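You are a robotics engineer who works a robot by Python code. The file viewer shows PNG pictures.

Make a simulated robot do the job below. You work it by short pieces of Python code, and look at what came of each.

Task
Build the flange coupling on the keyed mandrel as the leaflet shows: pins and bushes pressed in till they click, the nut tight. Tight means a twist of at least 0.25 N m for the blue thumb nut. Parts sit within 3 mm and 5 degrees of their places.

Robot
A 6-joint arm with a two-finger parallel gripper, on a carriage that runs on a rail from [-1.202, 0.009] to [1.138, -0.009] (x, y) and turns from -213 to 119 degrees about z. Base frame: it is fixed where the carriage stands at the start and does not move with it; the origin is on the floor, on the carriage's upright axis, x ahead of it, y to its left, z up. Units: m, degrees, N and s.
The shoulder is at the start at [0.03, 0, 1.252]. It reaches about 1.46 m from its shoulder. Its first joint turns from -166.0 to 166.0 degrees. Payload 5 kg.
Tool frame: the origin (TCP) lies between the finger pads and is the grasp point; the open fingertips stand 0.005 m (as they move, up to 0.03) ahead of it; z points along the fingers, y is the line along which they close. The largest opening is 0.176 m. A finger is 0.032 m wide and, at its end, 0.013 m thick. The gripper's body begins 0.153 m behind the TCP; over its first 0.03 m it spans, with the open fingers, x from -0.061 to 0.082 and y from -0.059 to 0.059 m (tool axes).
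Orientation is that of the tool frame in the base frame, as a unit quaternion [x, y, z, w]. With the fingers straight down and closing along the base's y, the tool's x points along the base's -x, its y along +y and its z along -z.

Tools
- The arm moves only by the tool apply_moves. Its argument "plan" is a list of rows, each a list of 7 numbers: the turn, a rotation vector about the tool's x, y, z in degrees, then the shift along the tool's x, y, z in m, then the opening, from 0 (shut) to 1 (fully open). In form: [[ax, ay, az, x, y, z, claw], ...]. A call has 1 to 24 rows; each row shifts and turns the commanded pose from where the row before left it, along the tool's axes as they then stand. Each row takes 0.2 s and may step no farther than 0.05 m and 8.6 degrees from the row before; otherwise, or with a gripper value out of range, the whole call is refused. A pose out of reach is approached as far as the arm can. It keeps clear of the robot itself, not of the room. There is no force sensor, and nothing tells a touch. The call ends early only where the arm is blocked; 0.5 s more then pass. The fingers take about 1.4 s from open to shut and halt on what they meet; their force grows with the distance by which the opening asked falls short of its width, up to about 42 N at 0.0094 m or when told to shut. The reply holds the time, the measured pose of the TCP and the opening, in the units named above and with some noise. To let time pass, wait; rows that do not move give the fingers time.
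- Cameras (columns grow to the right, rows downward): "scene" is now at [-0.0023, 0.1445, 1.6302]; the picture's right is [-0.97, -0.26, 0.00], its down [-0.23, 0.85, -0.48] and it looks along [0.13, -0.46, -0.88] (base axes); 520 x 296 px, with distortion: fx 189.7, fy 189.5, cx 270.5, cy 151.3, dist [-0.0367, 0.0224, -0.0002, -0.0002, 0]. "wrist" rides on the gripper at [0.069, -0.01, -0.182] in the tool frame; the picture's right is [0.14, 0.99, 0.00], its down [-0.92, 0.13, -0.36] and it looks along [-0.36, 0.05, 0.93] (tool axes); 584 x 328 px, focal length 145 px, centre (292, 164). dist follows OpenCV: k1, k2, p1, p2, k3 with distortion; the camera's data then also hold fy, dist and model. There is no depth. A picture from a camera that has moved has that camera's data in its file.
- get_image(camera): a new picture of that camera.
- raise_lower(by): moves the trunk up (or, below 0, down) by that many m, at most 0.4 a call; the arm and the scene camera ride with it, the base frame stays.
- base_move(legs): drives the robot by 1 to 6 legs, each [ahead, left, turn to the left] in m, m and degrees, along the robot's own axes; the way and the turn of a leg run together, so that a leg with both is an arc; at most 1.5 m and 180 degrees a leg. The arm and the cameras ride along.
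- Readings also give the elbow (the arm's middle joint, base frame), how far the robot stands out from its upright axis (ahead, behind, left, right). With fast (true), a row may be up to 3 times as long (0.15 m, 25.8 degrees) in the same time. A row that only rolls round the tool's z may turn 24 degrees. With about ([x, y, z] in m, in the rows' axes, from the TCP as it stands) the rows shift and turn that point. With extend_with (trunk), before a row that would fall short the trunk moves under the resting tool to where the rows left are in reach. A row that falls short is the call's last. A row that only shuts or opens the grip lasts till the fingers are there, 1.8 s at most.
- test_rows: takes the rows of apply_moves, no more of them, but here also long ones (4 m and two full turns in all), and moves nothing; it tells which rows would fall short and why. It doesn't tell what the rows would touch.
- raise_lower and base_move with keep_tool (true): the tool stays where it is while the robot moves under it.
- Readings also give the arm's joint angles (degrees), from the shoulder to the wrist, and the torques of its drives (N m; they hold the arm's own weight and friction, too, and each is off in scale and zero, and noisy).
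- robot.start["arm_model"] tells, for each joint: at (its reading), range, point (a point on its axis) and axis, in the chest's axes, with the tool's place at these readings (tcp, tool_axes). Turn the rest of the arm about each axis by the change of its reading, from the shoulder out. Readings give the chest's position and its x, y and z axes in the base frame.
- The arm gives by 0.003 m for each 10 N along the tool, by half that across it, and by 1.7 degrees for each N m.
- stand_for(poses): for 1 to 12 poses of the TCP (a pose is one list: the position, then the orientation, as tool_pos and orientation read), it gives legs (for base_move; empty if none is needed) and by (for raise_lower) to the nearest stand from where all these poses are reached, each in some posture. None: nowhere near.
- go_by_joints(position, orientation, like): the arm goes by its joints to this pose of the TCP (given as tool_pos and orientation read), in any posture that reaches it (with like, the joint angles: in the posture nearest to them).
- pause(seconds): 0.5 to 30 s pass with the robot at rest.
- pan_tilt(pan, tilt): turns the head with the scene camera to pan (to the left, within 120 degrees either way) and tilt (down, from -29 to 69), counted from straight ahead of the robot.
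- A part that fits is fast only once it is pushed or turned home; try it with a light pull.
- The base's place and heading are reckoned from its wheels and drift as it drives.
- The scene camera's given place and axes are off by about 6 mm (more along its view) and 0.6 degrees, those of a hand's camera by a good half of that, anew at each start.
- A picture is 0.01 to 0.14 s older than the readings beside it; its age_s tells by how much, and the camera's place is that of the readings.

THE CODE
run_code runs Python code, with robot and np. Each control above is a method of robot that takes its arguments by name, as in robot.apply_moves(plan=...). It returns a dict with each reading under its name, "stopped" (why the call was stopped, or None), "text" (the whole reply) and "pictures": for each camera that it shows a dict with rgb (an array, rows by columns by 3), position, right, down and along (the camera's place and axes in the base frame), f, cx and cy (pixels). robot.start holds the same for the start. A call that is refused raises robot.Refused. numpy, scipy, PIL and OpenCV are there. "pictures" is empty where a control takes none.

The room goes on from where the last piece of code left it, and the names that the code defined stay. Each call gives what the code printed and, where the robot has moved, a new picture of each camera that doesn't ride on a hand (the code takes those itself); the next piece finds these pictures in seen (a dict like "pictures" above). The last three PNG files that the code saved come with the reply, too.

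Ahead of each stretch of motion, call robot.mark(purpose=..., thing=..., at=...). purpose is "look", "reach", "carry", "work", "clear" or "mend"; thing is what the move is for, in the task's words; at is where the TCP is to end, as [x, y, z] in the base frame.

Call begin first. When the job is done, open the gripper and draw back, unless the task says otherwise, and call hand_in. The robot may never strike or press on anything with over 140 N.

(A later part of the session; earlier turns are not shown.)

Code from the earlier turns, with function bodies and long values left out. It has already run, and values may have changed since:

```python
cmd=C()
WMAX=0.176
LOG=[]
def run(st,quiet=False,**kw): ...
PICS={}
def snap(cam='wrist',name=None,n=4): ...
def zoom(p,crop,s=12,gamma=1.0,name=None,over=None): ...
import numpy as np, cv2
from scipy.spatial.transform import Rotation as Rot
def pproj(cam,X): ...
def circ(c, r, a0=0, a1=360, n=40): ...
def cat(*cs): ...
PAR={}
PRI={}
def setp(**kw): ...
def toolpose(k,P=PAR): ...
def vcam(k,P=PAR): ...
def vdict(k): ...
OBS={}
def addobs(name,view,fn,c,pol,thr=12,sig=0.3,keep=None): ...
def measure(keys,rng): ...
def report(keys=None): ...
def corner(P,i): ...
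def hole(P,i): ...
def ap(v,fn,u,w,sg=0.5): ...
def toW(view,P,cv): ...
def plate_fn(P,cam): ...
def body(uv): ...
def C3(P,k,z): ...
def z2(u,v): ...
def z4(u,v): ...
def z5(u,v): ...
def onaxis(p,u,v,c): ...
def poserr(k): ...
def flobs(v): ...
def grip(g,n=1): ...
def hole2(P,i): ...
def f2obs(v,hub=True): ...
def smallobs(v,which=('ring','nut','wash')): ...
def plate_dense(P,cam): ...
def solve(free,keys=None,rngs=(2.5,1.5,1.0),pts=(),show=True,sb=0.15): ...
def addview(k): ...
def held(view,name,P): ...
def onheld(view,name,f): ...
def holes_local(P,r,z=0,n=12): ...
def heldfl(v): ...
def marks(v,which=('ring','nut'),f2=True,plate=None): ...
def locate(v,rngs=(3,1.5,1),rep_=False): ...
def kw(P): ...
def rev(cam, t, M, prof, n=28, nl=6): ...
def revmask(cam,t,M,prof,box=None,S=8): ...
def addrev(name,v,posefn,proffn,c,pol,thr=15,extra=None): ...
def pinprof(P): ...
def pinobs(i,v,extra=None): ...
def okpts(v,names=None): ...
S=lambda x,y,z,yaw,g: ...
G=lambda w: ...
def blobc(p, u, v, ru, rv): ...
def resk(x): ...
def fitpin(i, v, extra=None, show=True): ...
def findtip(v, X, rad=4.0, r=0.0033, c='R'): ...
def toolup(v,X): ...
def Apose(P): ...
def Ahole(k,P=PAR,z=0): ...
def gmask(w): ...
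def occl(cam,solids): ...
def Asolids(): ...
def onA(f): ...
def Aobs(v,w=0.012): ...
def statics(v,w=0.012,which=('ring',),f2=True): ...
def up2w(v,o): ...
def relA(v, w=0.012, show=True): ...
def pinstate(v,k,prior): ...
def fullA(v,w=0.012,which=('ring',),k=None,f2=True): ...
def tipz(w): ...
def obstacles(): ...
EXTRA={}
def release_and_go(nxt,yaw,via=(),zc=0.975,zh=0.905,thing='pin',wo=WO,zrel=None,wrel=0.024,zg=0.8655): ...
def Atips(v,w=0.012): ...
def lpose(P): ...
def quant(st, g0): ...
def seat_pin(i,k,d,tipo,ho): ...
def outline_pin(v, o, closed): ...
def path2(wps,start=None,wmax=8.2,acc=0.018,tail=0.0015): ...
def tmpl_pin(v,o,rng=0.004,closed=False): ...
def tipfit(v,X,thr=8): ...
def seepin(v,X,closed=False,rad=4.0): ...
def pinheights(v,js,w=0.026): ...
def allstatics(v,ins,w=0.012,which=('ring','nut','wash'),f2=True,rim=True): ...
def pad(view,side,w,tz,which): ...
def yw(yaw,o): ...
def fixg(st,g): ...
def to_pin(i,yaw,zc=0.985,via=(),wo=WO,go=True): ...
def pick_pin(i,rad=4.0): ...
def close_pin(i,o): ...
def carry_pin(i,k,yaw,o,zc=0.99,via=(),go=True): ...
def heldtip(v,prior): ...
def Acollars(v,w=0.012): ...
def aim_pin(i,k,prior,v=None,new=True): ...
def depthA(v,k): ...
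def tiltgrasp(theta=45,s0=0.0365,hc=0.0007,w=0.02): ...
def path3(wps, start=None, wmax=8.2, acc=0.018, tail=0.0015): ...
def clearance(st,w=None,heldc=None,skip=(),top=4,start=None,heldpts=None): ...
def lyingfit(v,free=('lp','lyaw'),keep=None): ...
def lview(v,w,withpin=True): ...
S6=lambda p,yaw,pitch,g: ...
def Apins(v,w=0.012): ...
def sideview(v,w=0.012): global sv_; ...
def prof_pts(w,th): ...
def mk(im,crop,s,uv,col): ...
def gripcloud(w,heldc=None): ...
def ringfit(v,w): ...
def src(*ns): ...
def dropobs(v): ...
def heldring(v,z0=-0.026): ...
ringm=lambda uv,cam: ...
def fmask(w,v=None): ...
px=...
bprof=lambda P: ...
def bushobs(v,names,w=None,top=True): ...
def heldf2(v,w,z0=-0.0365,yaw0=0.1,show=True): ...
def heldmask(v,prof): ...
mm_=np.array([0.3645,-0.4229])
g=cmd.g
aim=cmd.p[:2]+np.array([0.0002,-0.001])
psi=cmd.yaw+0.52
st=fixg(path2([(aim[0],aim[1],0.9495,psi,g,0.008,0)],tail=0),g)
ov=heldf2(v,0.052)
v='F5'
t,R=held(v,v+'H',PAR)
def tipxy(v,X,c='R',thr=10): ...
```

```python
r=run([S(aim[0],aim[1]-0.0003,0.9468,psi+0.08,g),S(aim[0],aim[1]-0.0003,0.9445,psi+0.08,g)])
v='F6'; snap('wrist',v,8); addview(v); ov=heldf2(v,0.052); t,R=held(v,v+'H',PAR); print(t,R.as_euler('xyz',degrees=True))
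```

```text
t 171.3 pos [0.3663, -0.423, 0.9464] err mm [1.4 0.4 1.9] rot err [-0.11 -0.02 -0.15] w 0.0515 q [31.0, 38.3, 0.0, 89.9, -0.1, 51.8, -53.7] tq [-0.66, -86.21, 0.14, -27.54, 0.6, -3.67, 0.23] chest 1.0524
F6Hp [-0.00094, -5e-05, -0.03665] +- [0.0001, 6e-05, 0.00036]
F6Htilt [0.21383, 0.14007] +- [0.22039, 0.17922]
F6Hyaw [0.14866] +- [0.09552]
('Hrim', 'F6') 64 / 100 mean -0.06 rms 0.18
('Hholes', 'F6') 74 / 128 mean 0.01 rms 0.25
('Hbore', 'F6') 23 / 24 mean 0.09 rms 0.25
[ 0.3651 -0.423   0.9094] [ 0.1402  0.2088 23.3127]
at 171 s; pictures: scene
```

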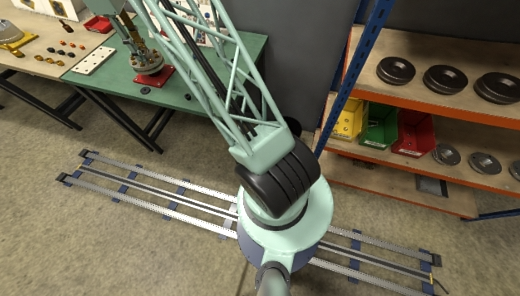

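```python
setp(rhb=0.026,rht=0.026)
ks=[]
for v in ('F2','F3','F5','F6'):
    addobs('hb',v,onheld(v,v+'H',lambda P:circ([0,0,0],P['rhb'][0],135,225,20)),'L',1,15); ks.append(('hb',v))
    addobs('ht',v,onheld(v,v+'H',lambda P:circ([0,0,P['zhub2'][0]-P['zf2'][0]],P['rht'][0],140,220,20)),'L',-1,15); ks.append(('ht',v))
solve(['rhb','rht'],ks,(2,1,1)); report(ks)
v='F2'; zoom(PICS[v],(265,125,325,185),16,1.0,'a.png',okpts(v,('hb','ht'))+[pproj(vcam(v),onheld(v,v+'H',lambda P:circ([0,0,0.0284],0.026,n=60))(PAR,None)[0])])
for k in ks: OBS.pop(k)
v='R1'; zoom(PICS[v],(420,0,570,130),7,1.0,'b.png',[pproj(vcam(v),circ([*PAR['f2'],z_],0.026,n=90)[0]) for z_ in (0.8292,0.8576)])
# pressing history of the first pins
for i,l in enumerate(LOG):
    r_=l[3]
    if abs(l[0][0]-0.3645)<0.07 and abs(l[0][1]+0.423)<0.07 and l[0][2]<0.96 and l[2]<G(0.02): print(i,r_['clock'],np.round(l[0],4),round(l[2]*WMAX,4),np.round((np.array(r_['tool_pos'])-l[0])*1000,1),r_['gripper_width'],r_['joint torques'][1])
```

```text
rhb [0.026] +- [0.00012]
rht [0.026] +- [0.00012]
('hb', 'F2') 20 / 20 mean 0.02 rms 0.18
('ht', 'F2') 20 / 20 mean 0.27 rms 0.42
('hb', 'F3') 18 / 20 mean 0.02 rms 0.24
('ht', 'F3') 20 / 20 mean 0.06 rms 0.38
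('hb', 'F5') 20 / 20 mean -0.02 rms 0.15
('ht', 'F5') 20 / 20 mean 0.01 rms 0.53
('hb', 'F6') 18 / 20 mean -0.02 rms 0.20
('ht', 'F6') 19 / 20 mean -0.00 rms 0.43
8 20.7 [ 0.3666 -0.4213  0.955 ] 0.0 [ 0.8 -0.8  0.9] 0.1384 -60.46
9 22.3 [ 0.3666 -0.4213  0.915 ] 0.0 [-0.9 -0.  -0.3] 0.1384 -61.87
10 23.7 [ 0.3666 -0.4213  0.8835] 0.0 [-0.1 -0.3  8.2] 0.1384 -49.85
16 33.4 [ 0.3465 -0.375   0.945 ] 0.0 [-0.7  0.7 -1.2] 0.012 -44.74
17 34.9 [ 0.346  -0.3746  0.9265] 0.0 [-1.   0.9  2. ] 0.012 -40.95
18 36.0 [ 0.346  -0.3746  0.915 ] 0.0 [-1.2  2.4 11.4] 0.012 -25.83
19 36.9 [ 0.346  -0.3746  0.93  ] 0.0 [-1.3  0.  -3.1] 0.012 -49.58
24 45.1 [ 0.386  -0.3751  0.945 ] 0.0 [-1.1  0.5  1.8] 0.0119 -45.85
25 46.4 [ 0.3872 -0.3746  0.9259] 0.0 [-0.4  0.9  3.1] 0.0119 -42.96
26 47.2 [ 0.3872 -0.3746  0.9144] 0.0 [ 0.5  1.1 12.3] 0.0119 -25.13
27 48.1 [ 0.3872 -0.3746  0.9294] 0.0 [-0.7  0.3 -0.6] 0.0119 -52.77
32 54.4 [ 0.414  -0.4033  0.945 ] 0.0 [0.3 0.3 2.8] 0.0 -50.03
36 60.1 [ 0.4139 -0.4433  0.945 ] 0.006 [-2.   1.   3.5] 0.0119 -54.2
37 61.5 [ 0.4142 -0.4436  0.9249] 0.006 [0.  0.3 4.4] 0.0119 -49.57
38 62.7 [ 0.4142 -0.4436  0.9134] 0.0 [-1.3 -0.7 12.2] 0.0115 -31.53
39 63.6 [ 0.4142 -0.4436  0.9291] 0.0 [ 0.2  0.2 -0.2] 0.0115 -61.94
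44 72.6 [ 0.3862 -0.4711  0.945 ] 0.006 [-0.3  1.2  0.4] 0.0119 -55.53
45 74.0 [ 0.3856 -0.4713  0.9268] 0.006 [-0.3  0.   3.9] 0.0119 -47.3
46 75.2 [ 0.3856 -0.4713  0.9153] 0.0 [-0.8  0.2 11.7] 0.0114 -33.09
47 76.3 [ 0.3856 -0.4713  0.9305] 0.0 [-0.6  0.7 -0.1] 0.0114 -63.43
52 85.8 [ 0.3462 -0.4714  0.945 ] 0.006 [ 0.6 -0.7  3. ] 0.012 -50.89
53 87.1 [ 0.344  -0.4717  0.9257] 0.006 [ 0.9 -0.2  3.3] 0.012 -47.45
54 88.3 [ 0.344  -0.4717  0.9142] 0.0 [-0.4 -0.5 11.7] 0.0118 -31.99
55 89.0 [ 0.344  -0.4717  0.9294] 0.0 [-1.8 -0.5 -3.3] 0.0118 -59.51
60 97.4 [ 0.3154 -0.4425  0.945 ] 0.006 [-0.3 -2.1 -0.9] 0.012 -49.83
61 98.6 [ 0.3151 -0.441   0.9286] 0.006 [-0.6 -1.6  4. ] 0.012 -43.86
62 99.9 [ 0.3151 -0.441   0.9171] 0.0 [-0.6 -0.9 10.1] 0.012 -33.64
63 100.7 [ 0.3151 -0.441   0.9307] 0.0 [ 0.5 -0.1 -3.2] 0.012 -53.91
68 110.4 [ 0.3153 -0.4025  0.945 ] 0.006 [-0.7 -0.3 -0.7] 0.0119 -45.77
69 111.7 [ 0.316  -0.4025  0.927 ] 0.006 [-0.7 -0.   3. ] 0.0119 -40.54
70 112.9 [ 0.316  -0.4025  0.9155] 0.0 [-0.2 -1.  10.2] 0.0119 -25.54
71 113.8 [ 0.316  -0.4025  0.9292] 0.0 [-0.7 -1.7 -1.2] 0.0119 -48.84
78 140.2 [ 0.4308 -0.386   0.9349] 0.005 [ 0.2  0.1 -0.1] 0.012 -98.79
79 141.5 [ 0.4313 -0.3854  0.9287] 0.005 [2.3 0.8 1. ] 0.012 -97.34
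80 142.2 [ 0.4313 -0.3854  0.9241] 0.005 [1.5 0.1 1.8] 0.012 -93.66
82 147.8 [ 0.4126 -0.4014  0.9312] 0.0 [-0.9 -1.3  0.5] 0.0116 -80.82
83 148.8 [ 0.4126 -0.4014  0.914 ] 0.0 [ 0.4 -0.9 12.2] 0.0116 -55.7
84 149.6 [ 0.4126 -0.4014  0.9297] 0.0 [-0.4 -0.3 -4.1] 0.0116 -85.71
at 171 s; pictures: a.png, b.png
```

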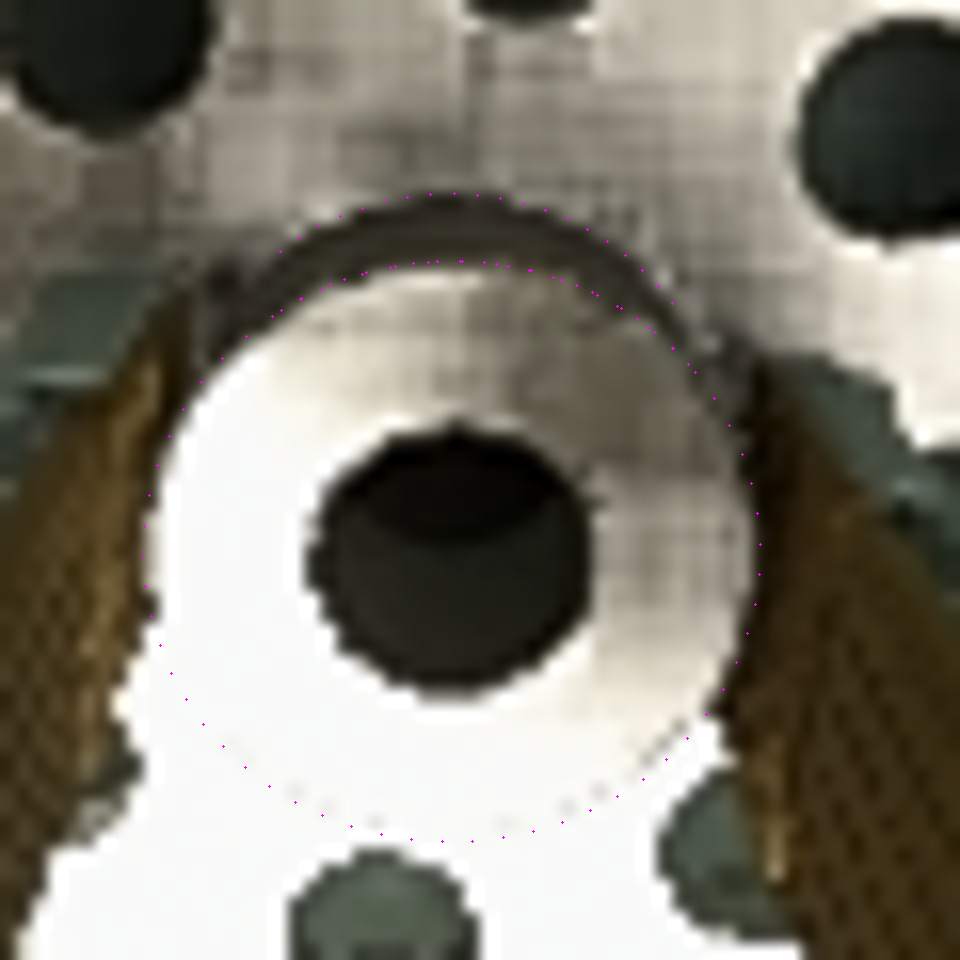

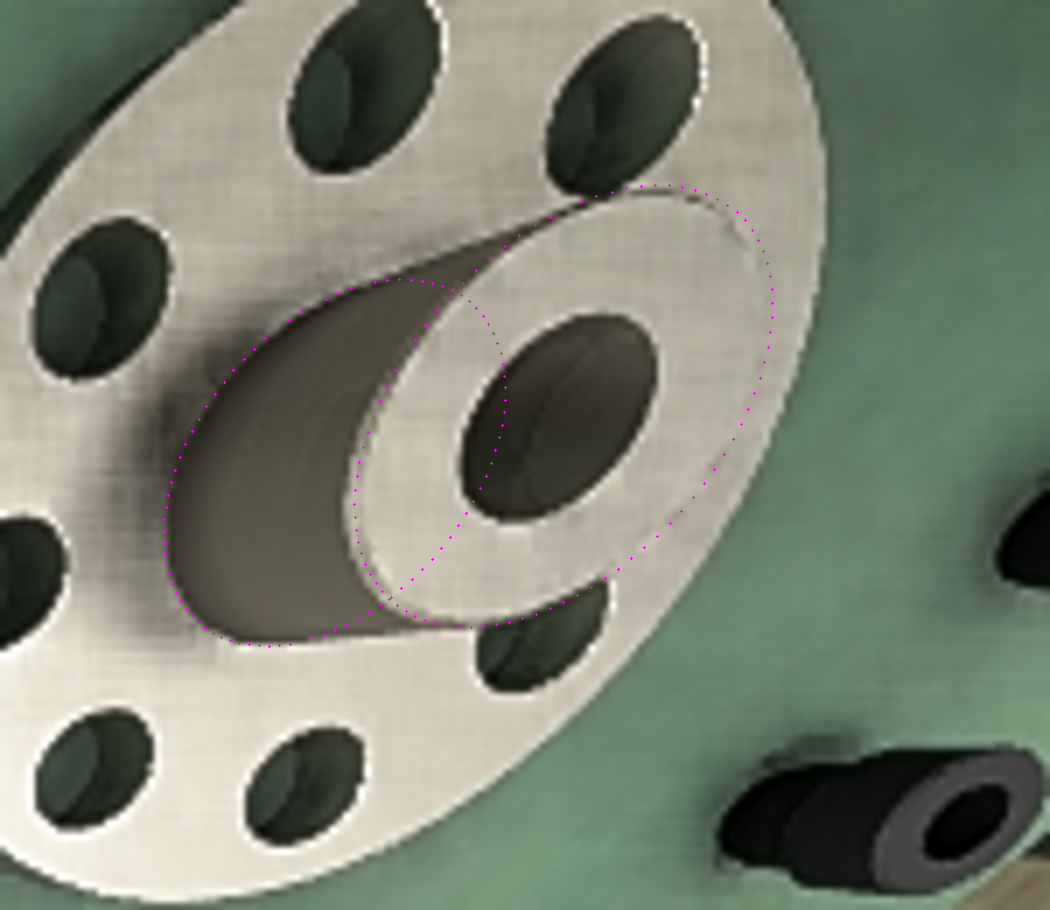

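```python
def rectd(c,r,x0,x1,y0,y1): return np.hypot(max(x0-c[0],0,c[0]-x1),max(y0-c[1],0,c[1]-y1))-r
def clr(delta,o,w,nb):
    # local frame: x outward (turned by delta), y closing axis; origin = bush centre
    Rm=Rot.from_euler('z',-delta,degrees=True).as_matrix()[:2,:2]; out={}
    for n,c,r_ in (('hub',(-0.052,0),0.026),('+',(-0.01523,0.03677),nb[0]),('-',(-0.01523,-0.03677),nb[1])):
        c=Rm@np.array(c); out[n]=min(rectd(c,r_,o-0.016,o+0.016,w/2,w/2+0.013),rectd(c,r_,o-0.016,o+0.016,-w/2-0.013,-w/2))
    return out
for nb in ((0.006,0.006),(0.0126,0.006),(0.0126,0.0126)):
    print(nb)
    for o in (0,0.004,0.006,0.008,0.010,0.012):
        best=max(((min(clr(d,o,0.0285,nb).values()),d) for d in np.arange(-90,91,1)))
        print('  o',o,'best delta',best[1],'open %.1f'%(best[0]*1000),'gripped %.1f'%(min(clr(best[1],o,0.0245,nb).values())*1000),' delta0 open %.1f'%(min(clr(0,o,0.0285,nb).values())*1000))
print({k:PAR[k] for k in ('padx','padg','ztp')})
v='F1'; zoom(PICS[v],(240,130,300,200),14,0.6,'a.png')
zoom(PICS[v],(300,130,360,200),14,0.6,'b.png')
```

```text
(0.006, 0.006)
  o 0 best delta 22 open 5.9 gripped 6.2  delta0 open 3.5
  o 0.004 best delta 22 open 6.5 gripped 8.5  delta0 open 4.1
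  o 0.006 best delta 22 open 6.5 gripped 8.5  delta0 open 4.9
  o 0.008 best delta 22 open 6.5 gripped 8.5  delta0 open 6.0
  o 0.01 best delta 0 open 7.3 gripped 8.8  delta0 open 7.3
  o 0.012 best delta 0 open 8.7 gripped 10.1  delta0 open 8.7
(0.0126, 0.006)
  o 0 best delta -30 open 3.0 gripped 3.0  delta0 open -3.1
  o 0.004 best delta -29 open 6.3 gripped 6.5  delta0 open -2.5
  o 0.006 best delta -25 open 6.5 gripped 6.8  delta0 open -1.7
  o 0.008 best delta -22 open 6.5 gripped 7.5  delta0 open -0.6
  o 0.01 best delta -22 open 6.5 gripped 8.5  delta0 open 0.7
  o 0.012 best delta -22 open 6.5 gripped 8.5  delta0 open 2.1
(0.0126, 0.0126)
  o 0 best delta 24 open -0.1 gripped 0.4  delta0 open -3.1
  o 0.004 best delta 22 open -0.1 gripped 1.9  delta0 open -2.5
  o 0.006 best delta 22 open -0.1 gripped 1.9  delta0 open -1.7
  o 0.008 best delta 22 open -0.1 gripped 1.9  delta0 open -0.6
  o 0.01 best delta 0 open 0.7 gripped 2.2  delta0 open 0.7
  o 0.012 best delta 0 open 2.1 gripped 3.5  delta0 open 2.1
{'padx': array([0.0019]), 'padg': array([0.0002]), 'ztp': array([0.0335])}
at 171 s; pictures: a.png, b.png
```

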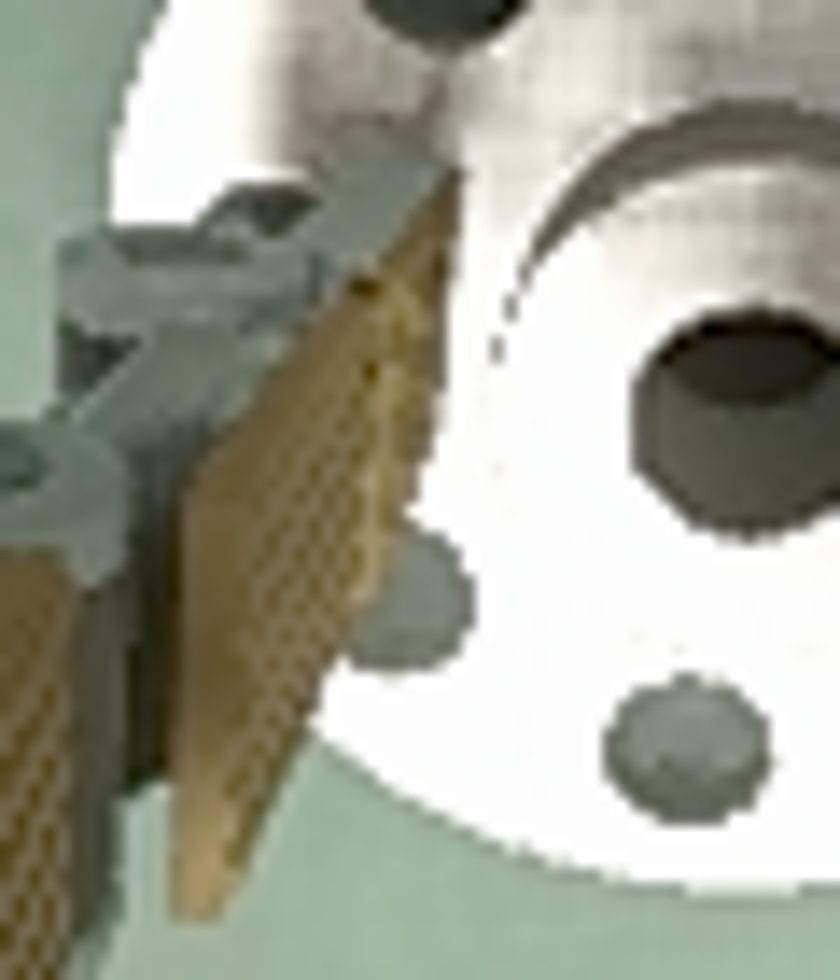

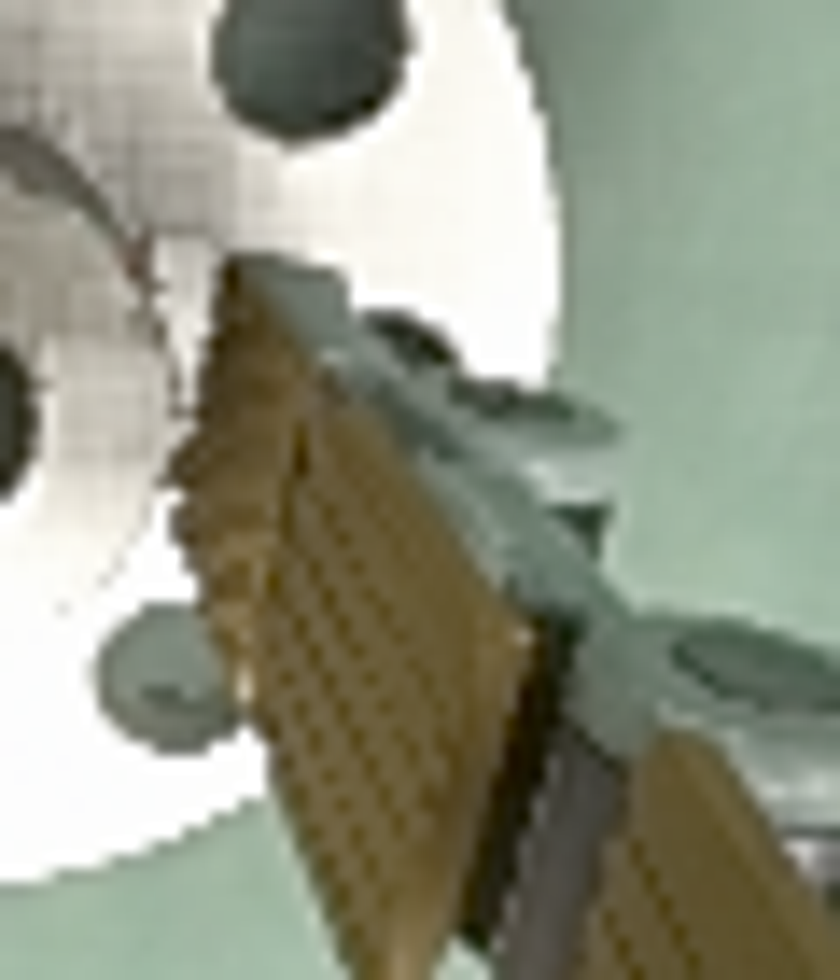

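```python
setp(U=mm_,zU=0.9099,Uyaw=23.35,Utilt=[0,0]); setp(m=mm_)
BIN=[]; BLEFT=set(px)
def Upose(P): return np.array([*P['U'],P['zU'][0]]),(Rot.from_rotvec([*P['Utilt'],0],degrees=True)*Rot.from_euler('z',P['Uyaw'][0],degrees=True)).as_matrix()
def Uhole(k,P=PAR,z=0):
    t,M=Upose(P); a=np.radians(45*k); return t+M@np.array([0.052*np.cos(a),0.052*np.sin(a),z])
def obstacles():
    o={'hub':(*mm_,0.026,0.9385),'stud':(*mm_,0.005,0.963),'flange':(*mm_,0.07,0.910),'nut':(*PAR['nut'][:2],0.02,0.836),'wash':(*PAR['wash'][:2],0.021,0.8235)}
    for k in range(8):
        o[f'in{k}']=(*Uhole(k)[:2],0.006,0.924)
        if k in BIN: o[f'bush{k}']=(*Uhole(k)[:2],0.0126,0.9215)
    for n_ in BLEFT: o[n_]=(*PAR[n_][:2],0.0126,0.8403)
    o.update(EXTRA); return o
def bushpts(x,ztop=-0.0242):
    return np.array([[x+r_*np.cos(a),r_*np.sin(a),ztop-d] for r_,d in ((0.0126,0),(0.0126,0.011),(0.0095,0.016),(0.0092,0.022),(0.0064,0.022)) for a in np.radians(np.arange(0,360,15))])
def bushfit(v,name,w):
    old=PAR[name].copy(); ks=bushobs(v,[name],w); PRI[name]=(old.copy(),0.01)
    solve([name],ks,(3,1.5,1),show=False); report(ks); X=np.array([*PAR[name],PAR['zt'][0]+PAR['bs'][3]]); ov=okpts(v,('bo','bi')); PAR[name]=old; PRI.pop(name)
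    for k in ks: OBS.pop(k)
    o=toolup(v,X); print(name,'top in tool mm',o*1000,'seen-old',(X[:2]-old)*1000); return o,ov
DELTA=28; OB=0.003
def holeyaw(k,side,delta=DELTA):
    ps=(23.35+45*k+delta-(0 if side=='out' else 180)+180)%360-180
    return ps,(-OB if side=='out' else OB)   # yaw, x of the bush in the hand
psi1,xb=holeyaw(3,'in'); name='b8'
tg=PAR[name]-yw(psi1,[xb,0,0])[:2]-np.array([0.0005,-0.0005])
p0=cmd.p.copy(); go=G(0.058)
st0=[S(p0[0],p0[1],0.9465,cmd.yaw,go)]*3
st=path2([(p0[0],p0[1],1.005,cmd.yaw,go,0.025,0.016),(0.25,-0.375,1.0,15,G(0.05),0.045,0.04),(tg[0],tg[1],0.94,psi1,G(0.038),0.045,0.03),(tg[0],tg[1],0.893,psi1,G(0.038),0.025,0)],start=st0[-1])
st=quant(st,go); clearance(st,start=st0[-1]); print(psi1,xb)
for s in st: print(np.round(s,4))
```

```text
12 rows; clearance mm [('hub', 2.4, 0), ('in6', 3.4, 0), ('in2', 4.6, 0), ('flange', 9.1, 0)]
6.349999999999994 0.003
[ 0.3649 -0.4234  0.9625 23.33    0.      0.3295]
[ 0.3649 -0.4234  0.9865 23.33    0.      0.3295]
[ 0.348  -0.4162  1.0043 22.1052  0.      0.3295]
[ 0.3088 -0.3997  1.0026 19.2615  0.      0.3073]
[ 0.2691 -0.383   0.9999 16.3855  0.      0.3073]
[ 0.2305 -0.3668  0.9897 13.6222  0.      0.273 ]
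[ 0.1939 -0.3514  0.9725 11.0396  0.      0.273 ]
[ 0.1576 -0.3361  0.9547  8.4762  0.      0.2159]
[ 0.1315 -0.3251  0.9309  6.6268  0.      0.2159]
[ 0.1275 -0.3234  0.9051  6.35    0.      0.2159]
[ 0.1275 -0.3234  0.8945  6.35    0.      0.2159]
[ 0.1275 -0.3234  0.893   6.35    0.      0.2159]
at 171 s; pictures: none, as the robot has not moved
```

```python
robot.mark(purpose='clear',thing='upper flange',at=[float(p0[0]),float(p0[1]),1.0])
r=run(st0[:2])
v='F7'; snap('wrist',v,6); addview(v)
assert r['gripper_width']>0.056
robot.mark(purpose='reach',thing='bush',at=[float(tg[0]),float(tg[1]),0.864])
r=run(st)
v='b8a'; snap('wrist',v,6); addview(v); o,ov=bushfit(v,name,0.038)
zoom(PICS[v],(230,90,360,200),8,0.7,'a.png',ov)
zoom(PICS['F7'],(230,90,360,200),8,1.0,'b.png')
```

```text
t 172.1 pos [0.3662, -0.4245, 0.9446] err mm [ 1.3 -1.1 -1.9] rot err [-0.09 -0.14 -0.15] w 0.0581 q [31.0, 38.4, 0.0, 89.8, -0.1, 51.7, -53.8] tq [0.47, -79.86, 0.44, -22.36, 0.41, -0.93, 0.32] chest 1.0523
t 174.7 pos [0.1302, -0.3243, 0.8917] err mm [ 2.7 -0.9 -1.3] rot err [0.   0.   0.07] w 0.038 q [34.5, 25.7, 0.0, 126.2, 0.1, 28.1, -40.6] tq [1.02, -58.51, 1.22, -17.13, 0.29, -0.94, 0.24] chest 1.0523
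('bob8', 'b8a') 43 / 136 mean -0.08 rms 0.16
('bib8', 'b8a') 20 / 20 mean 0.13 rms 0.17
b8 top in tool mm [  1.0126   0.9584 -51.3085] seen-old [-0.0077  0.6291]
at 175 s; pictures: scene, a.png, b.png
```

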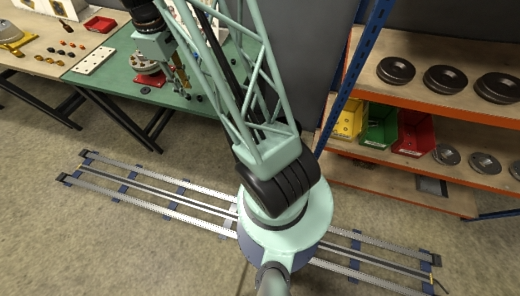

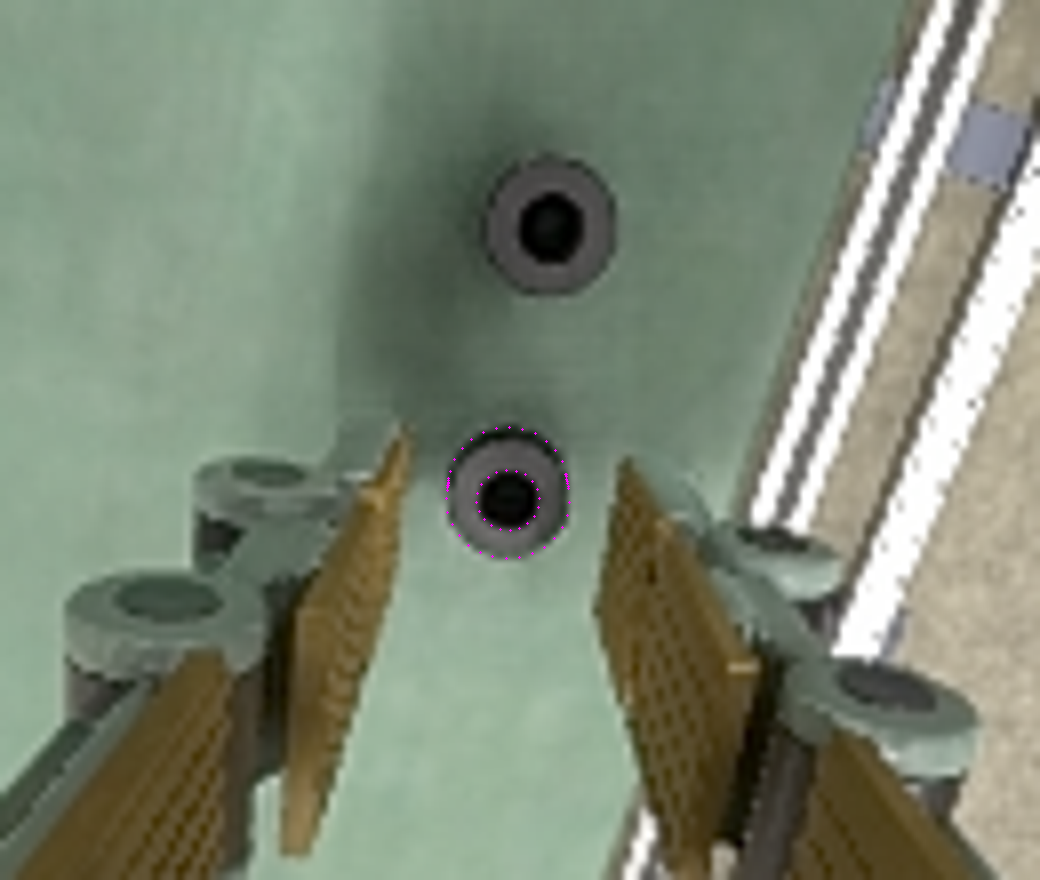

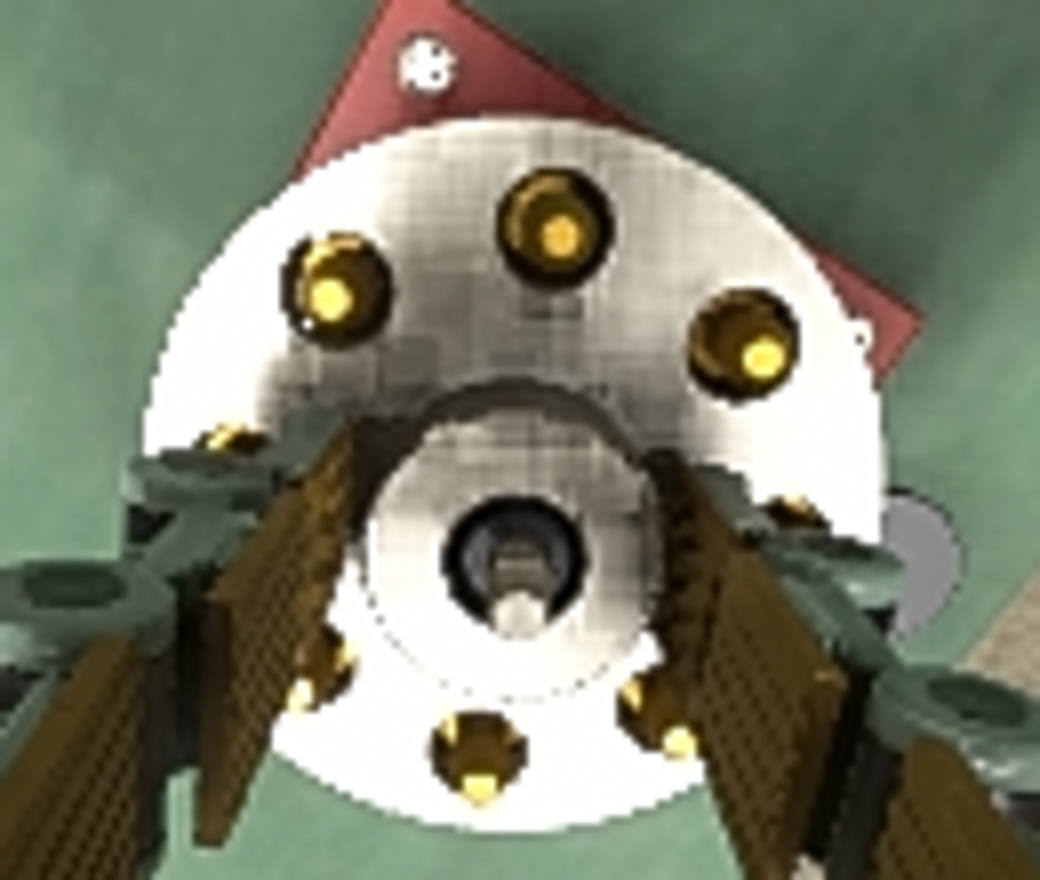

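```python
MOFF=np.array([0.0007,-0.0003,0.0003])
def down_to_bush(name,v,o,xb,ztop=-0.0242,w=0.038):
    want=np.array([xb,0,ztop]); d=up2w(v,o-want)      # true shift wanted
    true_now=np.array([*PAR[name],0.8403])-up2w(v,o); err=true_now-cmd.p
    tgt=cmd.p+d+0.5*(err-MOFF); print('err now',err*1000,'shift',(tgt-cmd.p)*1000)
    st=fixg(path2([(tgt[0],tgt[1],tgt[2]+0.012,cmd.yaw,cmd.g,0.016,0.004),(*tgt,cmd.yaw,cmd.g,0.012,0)]),cmd.g)
    c=clearance(st); assert c>0.002
    run(st); v2=name+'b'; snap('wrist',v2,4); addview(v2); return bushfit(v2,name,w)
o,ov=down_to_bush(name,'b8a',o,xb)
zoom(PICS['b8b'],(250,115,340,190),11,0.7,'a.png',ov)
```

```text
err now [ 2.5847 -1.2447 -1.3917] shift [ -1.141    0.2629 -27.9541]
4 rows; clearance mm [('b8', 5.5, 2), ('table', 16.8, 3), ('b7', 25.4, 2), ('b6', 84.7, 2)]
t 175.9 pos [0.1271, -0.3242, 0.8639] err mm [ 0.7 -1.  -1.1] rot err [0.   0.   0.07] w 0.038 q [34.7, 28.0, 0.0, 127.4, 0.0, 24.6, -40.8] tq [-0.23, -59.78, 0.2, -15.99, 0.31, -0.67, 0.25] chest 1.0523
('bob8', 'b8b') 44 / 136 mean -0.10 rms 0.22
('bib8', 'b8b') 20 / 20 mean 0.02 rms 0.11
b8 top in tool mm [  4.0465   1.2837 -22.9733] seen-old [0.2186 1.2698]
at 176 s; pictures: scene, a.png
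```

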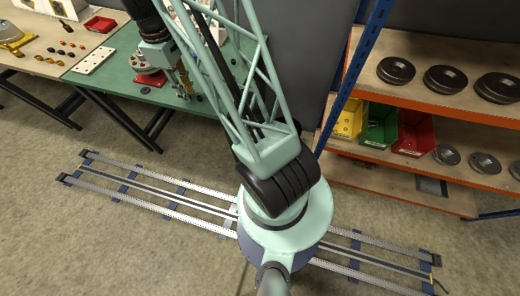

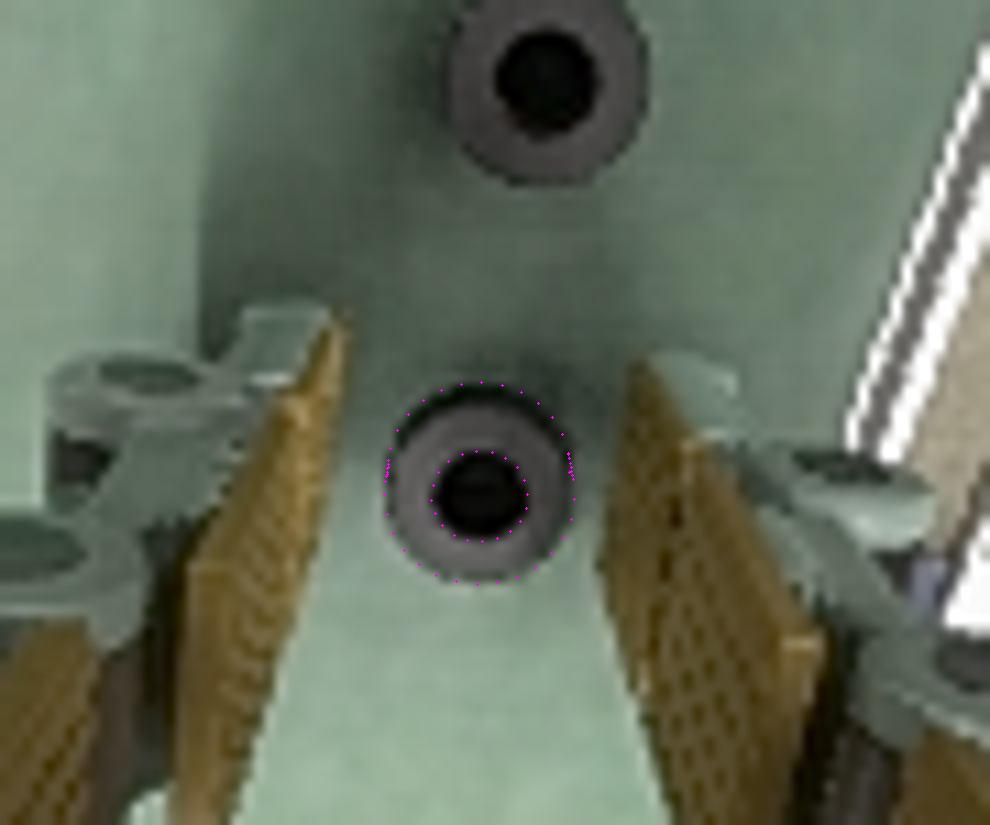

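```python
def close_on_bush(name,o,xb,ztop=-0.0242):
    d=up2w(name+'b',o-np.array([xb,0,ztop])); p=cmd.p+d*np.array([0.8,0.8,0.8])
    if np.linalg.norm(d)<0.0012: st=[S(*cmd.p,cmd.yaw,G(0.018))]
    else: st=[S(*p,cmd.yaw,G(0.032)),S(*p,cmd.yaw,G(0.018))]
    r=run(st); v=name+'c'; snap('wrist',v,4); addview(v); return r
def heldbush(v,x0,z0=-0.0242,zs=0.0012,show=True,tilt=(0,0),ts=4,through=False):
    n=v+'H'; setp(**{n+'p':[x0,0,z0],n+'tilt':tilt,n+'yaw':0}); PRI[n+'p']=(np.array([x0,0,z0]),np.array([0.003,0.001,zs])); PRI[n+'tilt']=(np.array(tilt,float),np.array([0.3,ts]))
    def pose(P): t,R=held(v,n,P); return t,R.as_matrix()
    prof=lambda P:[(r_,z_-P['bs'][3]) for r_,z_ in bprof(P)]
    mid=lambda uv,X,cam:np.abs(toolup(v,X)[:,1])<0.0095
    addrev('Ho',v,pose,prof,'G',1,10,mid)
    addobs('Hi',v,onheld(v,n,lambda P:circ([0,0,0],P['bs'][4],n=24)),'R',1,8)
    addobs('Ht',v,onheld(v,n,lambda P:circ([0,0,0],P['bs'][2]-0.0003,140,220,9)),'R',-1,8); OBS[('Ht',v)]['sb']=0.3
    ks=[('Ho',v),('Hi',v),('Ht',v)]; solve([n+'p',n+'tilt'],ks,(2.5,1.5,1),show=show)
    if show: report(ks)
    ov=okpts(v,('H',))
    for k in ks: OBS.pop(k)
    return ov
r=close_on_bush(name,o,xb)
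ov=heldbush('b8c',xb,0.8403-toolpose('b8c')[0][2],0.0005)
zoom(PICS['b8c'],(260,125,330,185),14,0.7,'a.png',ov)
```

```text
t 177.1 pos [0.1275, -0.324, 0.8658] err mm [ 0.4 -1.9 -0.2] rot err [0.   0.   0.07] w 0.0252 q [34.6, 27.8, 0.0, 127.5, 0.0, 24.7, -40.7] tq [1.21, -58.56, 0.04, -16.49, 0.33, -0.82, 0.27] chest 1.0523
b8cHp [0.00475, 6e-05, -0.02511] +- [0.00021, 0.00012, 0.00049]
b8cHtilt [0.02002, -0.02908] +- [0.29789, 1.58509]
('Ho', 'b8c') 14 / 136 mean 0.02 rms 0.25
('Hi', 'b8c') 24 / 24 mean -0.03 rms 0.10
('Ht', 'b8c') 9 / 9 mean -0.04 rms 0.16
at 177 s; pictures: scene, a.png
```

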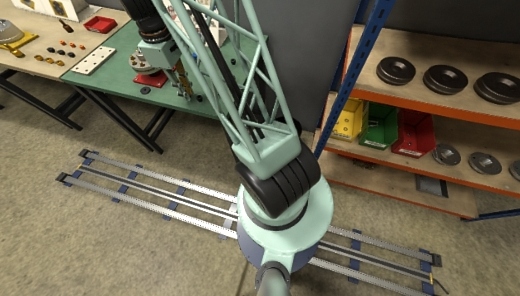

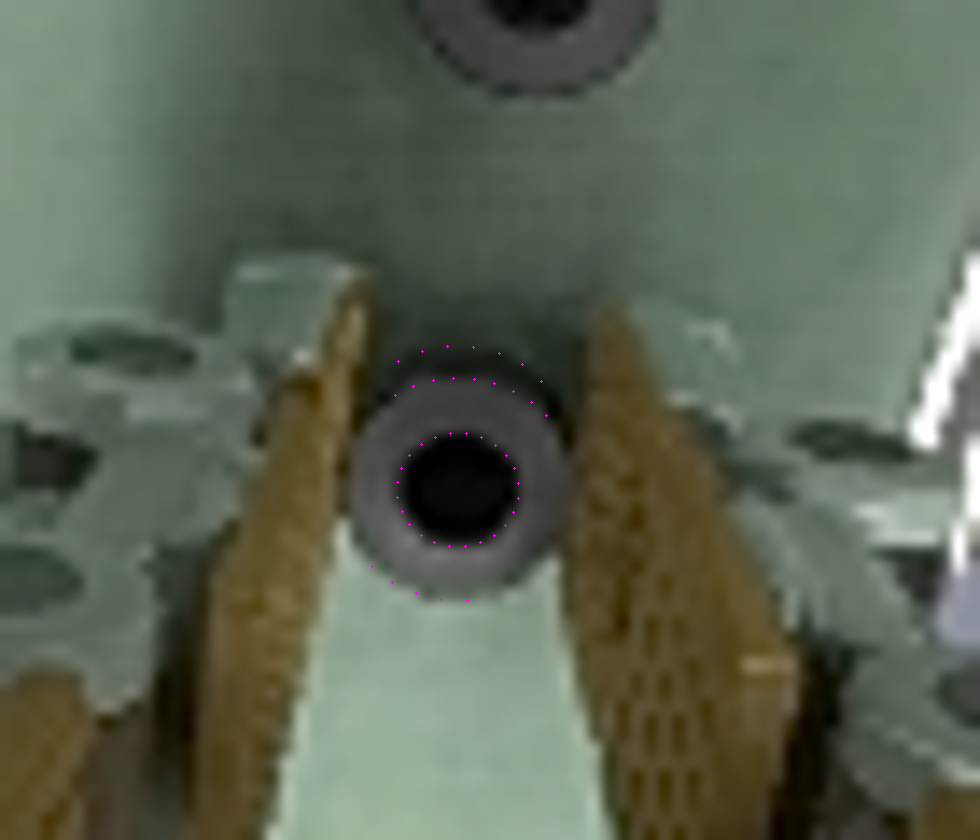

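```python
def carry_plan(k,psi,hb,zt=0.997,via=None):
    g=cmd.g; H=Uhole(k); aim=H[:2]-yw(psi,hb)[:2]-MOFF[:2]; zh=0.931+0.022-hb[2]; p=cmd.p
    mid=p[:2]+0.45*(aim-p[:2]) if via is None else np.array(via)
    st=fixg(path2([(p[0],p[1],0.925,cmd.yaw,g,0.03,0.028),(mid[0],mid[1],zt,cmd.yaw+0.55*(psi-cmd.yaw),g,0.04,0.05),(aim[0],aim[1],zt,psi,g,0.04,0.012),(aim[0],aim[1],zh,psi,g,0.012,0)],acc=0.015),g)
    c=clearance(st,w=0.0252,heldpts=bushpts(hb[0],hb[2]),skip=('table',)); return st,aim,c
BLEFT.discard(name); hb=PAR['b8cHp'].copy(); k=3
st,aim,c=carry_plan(k,psi1,hb); assert c>0.004
robot.mark(purpose='carry',thing='bush',at=[float(aim[0]),float(aim[1]),0.946])
r=run(st)
v='b8d'; snap('wrist',v,8); addview(v); ov=heldbush(v,hb[0],hb[2])
zoom(PICS[v],(230,100,370,220),7,0.8,'a.png',ov)
```

```text
11 rows; clearance mm [('in3', 7.0, 10), ('hub', 13.2, 10), ('flange', 21.0, 10), ('b7', 23.2, 0)]
t 179.7 pos [0.3097, -0.4044, 0.9787] err mm [-1.1 -0.4  0.6] rot err [ 0.01 -0.11  0.07] w 0.0252 q [32.0, 32.5, 0.0, 97.1, 0.0, 50.3, -38.0] tq [0.35, -72.1, 0.09, -23.9, 0.28, -0.7, 0.27] chest 1.0523
b8dHp [0.00468, -5e-05, -0.02541] +- [0.00045, 0.00016, 0.00112]
b8dHtilt [0.00457, 0.45296] +- [0.29884, 2.21142]
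('Ho', 'b8d') 14 / 136 mean 0.25 rms 0.41
('Hi', 'b8d') 17 / 24 mean -0.04 rms 0.33
('Ht', 'b8d') 9 / 9 mean -0.07 rms 0.42
at 180 s; pictures: scene, a.png
```

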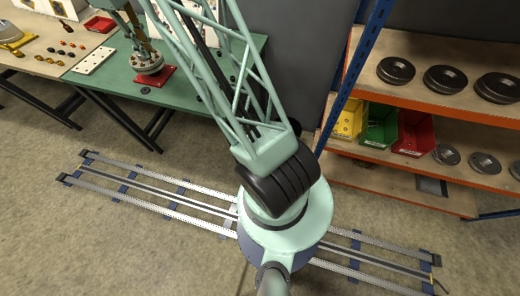

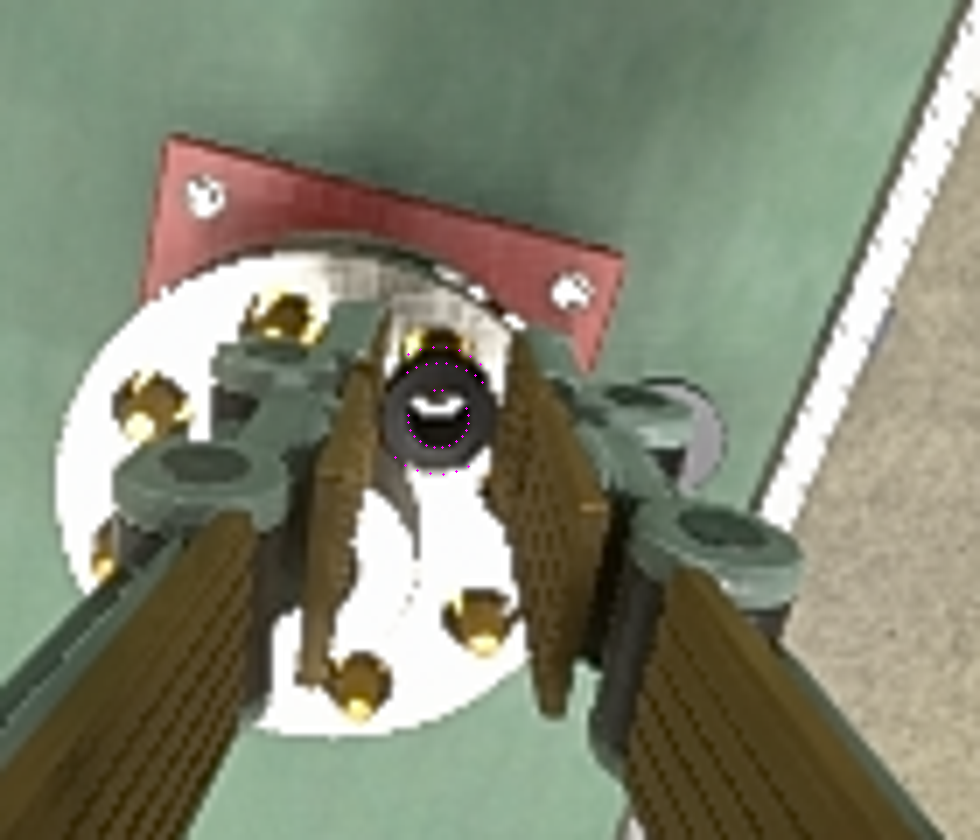

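```python
def onU(f):
    def fn(P,cam):
        t,M=Upose(P); cv=f(P); return cv[0]@M.T+t,cv[1]@M.T,cv[2]@M.T
    return fn
def Usolids(skip=None):
    s=[([*mm_,0],[(0.026,0.91),(0.026,0.9385),(0.005,0.9385),(0.005,0.963)])]
    for k in range(8):
        if k==skip: continue
        s.append((Uhole(k),[(0.0126,0),(0.0126,0.011),(0.005,0.011),(0.003,0.014)] if k in BIN else [(0.006,0),(0.006,0.009),(0.003,0.014)]))
    return s
def Uobs(v,w,heldv=True,skip=None,statics_=True):
    fm=fmask(w,v); hs=[]
    if heldv: hs=[(held(v,v+'H',PAR)[0],[(0.0095,-0.022),(0.0095,-0.011),(0.0128,-0.011),(0.0128,0)])]
    sol=Usolids()+hs
    kp=lambda uv,X,cam:fm(uv)&~occl(cam,sol)(uv)
    addobs('Urim',v,onU(lambda P:circ([0,0,0],P['rf2'][0],n=120)),'B',-1,25,keep=kp)
    free=[k for k in range(8) if k not in BIN and k!=skip]
    if free: addobs('Uholes',v,onU(lambda P:cat(*[circ([0.052*np.cos(np.radians(45*i)),0.052*np.sin(np.radians(45*i)),0],P['rh2'][0],n=18) for i in free])),'B',1,25,keep=kp); OBS[('Uholes',v)]['sig']=0.4
    for j in BIN:
        if j==skip: continue
        so=Usolids(j)+hs
        addrev(f'Ub{j}',v,lambda P,j=j:(Uhole(j,P),np.eye(3)),lambda P:[(P['bs'][2],0),(P['bs'][2],0.011)],'G',1,25,lambda uv,X,cam,so=so:fm(uv)&~occl(cam,so)(uv)); OBS[(f'Ub{j}',v)]['sb']=0.3; OBS[(f'Ub{j}',v)]['sig']=0.4
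    if statics_:
        big=[([*mm_,0],[(0.071,0.877),(0.071,0.91)])]+sol
        k2=lambda uv,X,cam:fm(uv)&~occl(cam,big)(uv,1.5)
        addobs('plate',v,plate_dense,'R',-1,10,keep=k2); smallobs(v,('nut',)); OBS[('nuto',v)]['keep']=k2
        bushobs(v,sorted(BLEFT),w)
def Ulocate(v,w,heldv=True,skip=None,free=('Uyaw','U'),rep_=False):
    Uobs(v,w,heldv,skip); PRI[v+'t']=(np.zeros(3),0.002)
    PRI['Uyaw']=(PAR['Uyaw'].copy(),0.3); PRI['U']=(mm_.copy(),0.0003)
    ks=[k for k in OBS if k[1]==v]; solve([v+'t',v+'r']+list(free),ks,(3,1.5,1),show=list(free))
    if rep_: report(ks)
    poserr(v); ov=okpts(v); dropobs(v); return ov
def bushoff(v,k):
    t,R=held(v,v+'H',PAR); b=t+R.apply([0,0,-0.022]); H=Uhole(k); print('bush top',t,'bottom',b,'top-hole mm',(t-H)*1000,'bottom-hole',(b-H)*1000); return t,b
ov=Ulocate('b8d',0.0252,rep_=True); t,b=bushoff('b8d',3)
zoom(PICS['b8d'],(230,100,370,220),7,0.8,'a.png',ov)
```

```text
Uyaw [23.25482] +- [0.2115]
U [0.36477, -0.4231] +- [0.00016, 0.00019]
('Urim', 'b8d') 51 / 120 mean -0.11 rms 0.22
('Uholes', 'b8d') 31 / 144 mean 0.18 rms 0.33
('plate', 'b8d') 61 / 160 mean 0.10 rms 0.19
('nuto', 'b8d') 37 / 40 mean -0.16 rms 0.25
('bob7', 'b8d') 48 / 136 mean -0.01 rms 0.17
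('bib7', 'b8d') 20 / 20 mean 0.10 rms 0.15
b8d tool [ 0.3104 -0.4046  0.9785] -cmd mm [-0.33 -0.63  0.43] rot [-0.02 -0.08  0.08]
bush top [ 0.3151 -0.4042  0.9531] bottom [ 0.315  -0.4042  0.9311] top-hole mm [-1.3508 -0.3252 43.234 ] bottom-hole [-1.4947 -0.35   21.2345]
at 180 s; pictures: a.png
```

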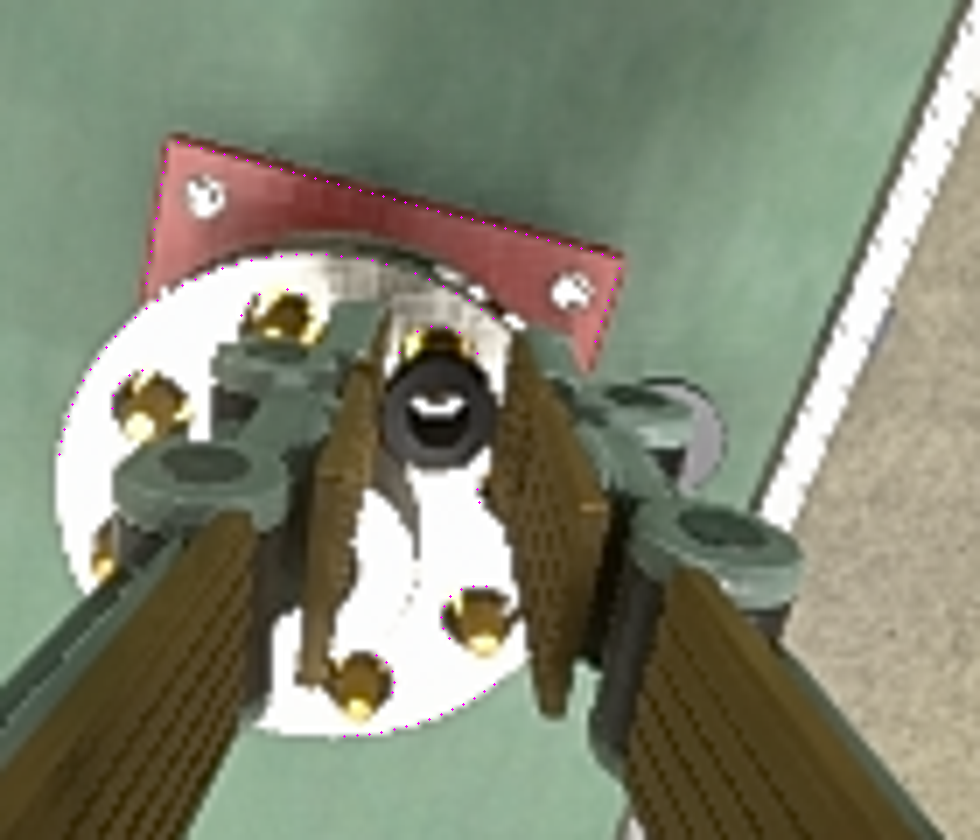

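```python
def aimfix(v,k,gain=0.5):
    t,R=held(v,v+'H',PAR); c=t+R.apply([0,0,-0.014]); d=(Uhole(k)-c)[:2]; err=(toolpose(v)[0]-PICS[v]['cmd_p'])[:2]
    return cmd.p[:2]+d+gain*(err-MOFF[:2])
aim=aimfix('b8d',3); g=cmd.g; print((aim-cmd.p[:2])*1000)
st=fixg(path2([(aim[0],aim[1],cmd.p[2]-0.005,cmd.yaw,g,0.005,0.0015),(aim[0],aim[1],0.952,cmd.yaw,g,0.006,0)],tail=0),g); clearance(st,w=0.0252,skip=('in3',))
r=run(st)
def look(v,prev,k,zs=0.002,w=0.0252,crop=(245,110,345,200),png='a.png'):
    snap('wrist',v,6); addview(v); hb=PAR[prev+'Hp']; ov=heldbush(v,hb[0],hb[2],zs); ov+=Ulocate(v,w,skip=k); t,b=bushoff(v,k)
    zoom(PICS[v],crop,10,0.8,png,ov); return t
t=look('b8e','b8c',3)
```

```text
[0.9294 0.1782]
5 rows; clearance mm [('hub', 8.4, 1), ('in4', 8.6, 4), ('flange', 11.8, 4), ('in2', 13.5, 4)]
t 181.1 pos [0.3109, -0.4038, 0.9514] err mm [-0.8  0.  -0.6] rot err [0.   0.   0.07] w 0.0252 q [31.9, 34.0, 0.0, 98.0, 0.0, 48.0, -37.9] tq [0.46, -73.07, 0.45, -21.24, 0.21, -0.82, 0.31] chest 1.0523
b8eHp [0.00428, -6e-05, -0.02524] +- [0.0006, 0.00016, 0.00168]
b8eHtilt [-0.01458, -2.18407] +- [0.299, 1.76089]
('Ho', 'b8e') 13 / 136 mean 0.11 rms 0.19
('Hi', 'b8e') 21 / 24 mean -0.18 rms 0.23
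('Ht', 'b8e') 6 / 9 mean 0.10 rms 0.45
Uyaw [23.25398] +- [0.22364]
U [0.36487, -0.42302] +- [0.00015, 0.00019]
b8e tool [ 0.312  -0.4042  0.9519] -cmd mm [ 0.35 -0.34 -0.1 ] rot [-0.01  0.02  0.1 ]
bush top [ 0.3163 -0.4037  0.9267] bottom [ 0.3171 -0.4037  0.9047] top-hole mm [-0.2785  0.0077 16.7565] bottom-hole [ 0.5469  0.0941 -5.2279]
at 181 s; pictures: scene, a.png
```

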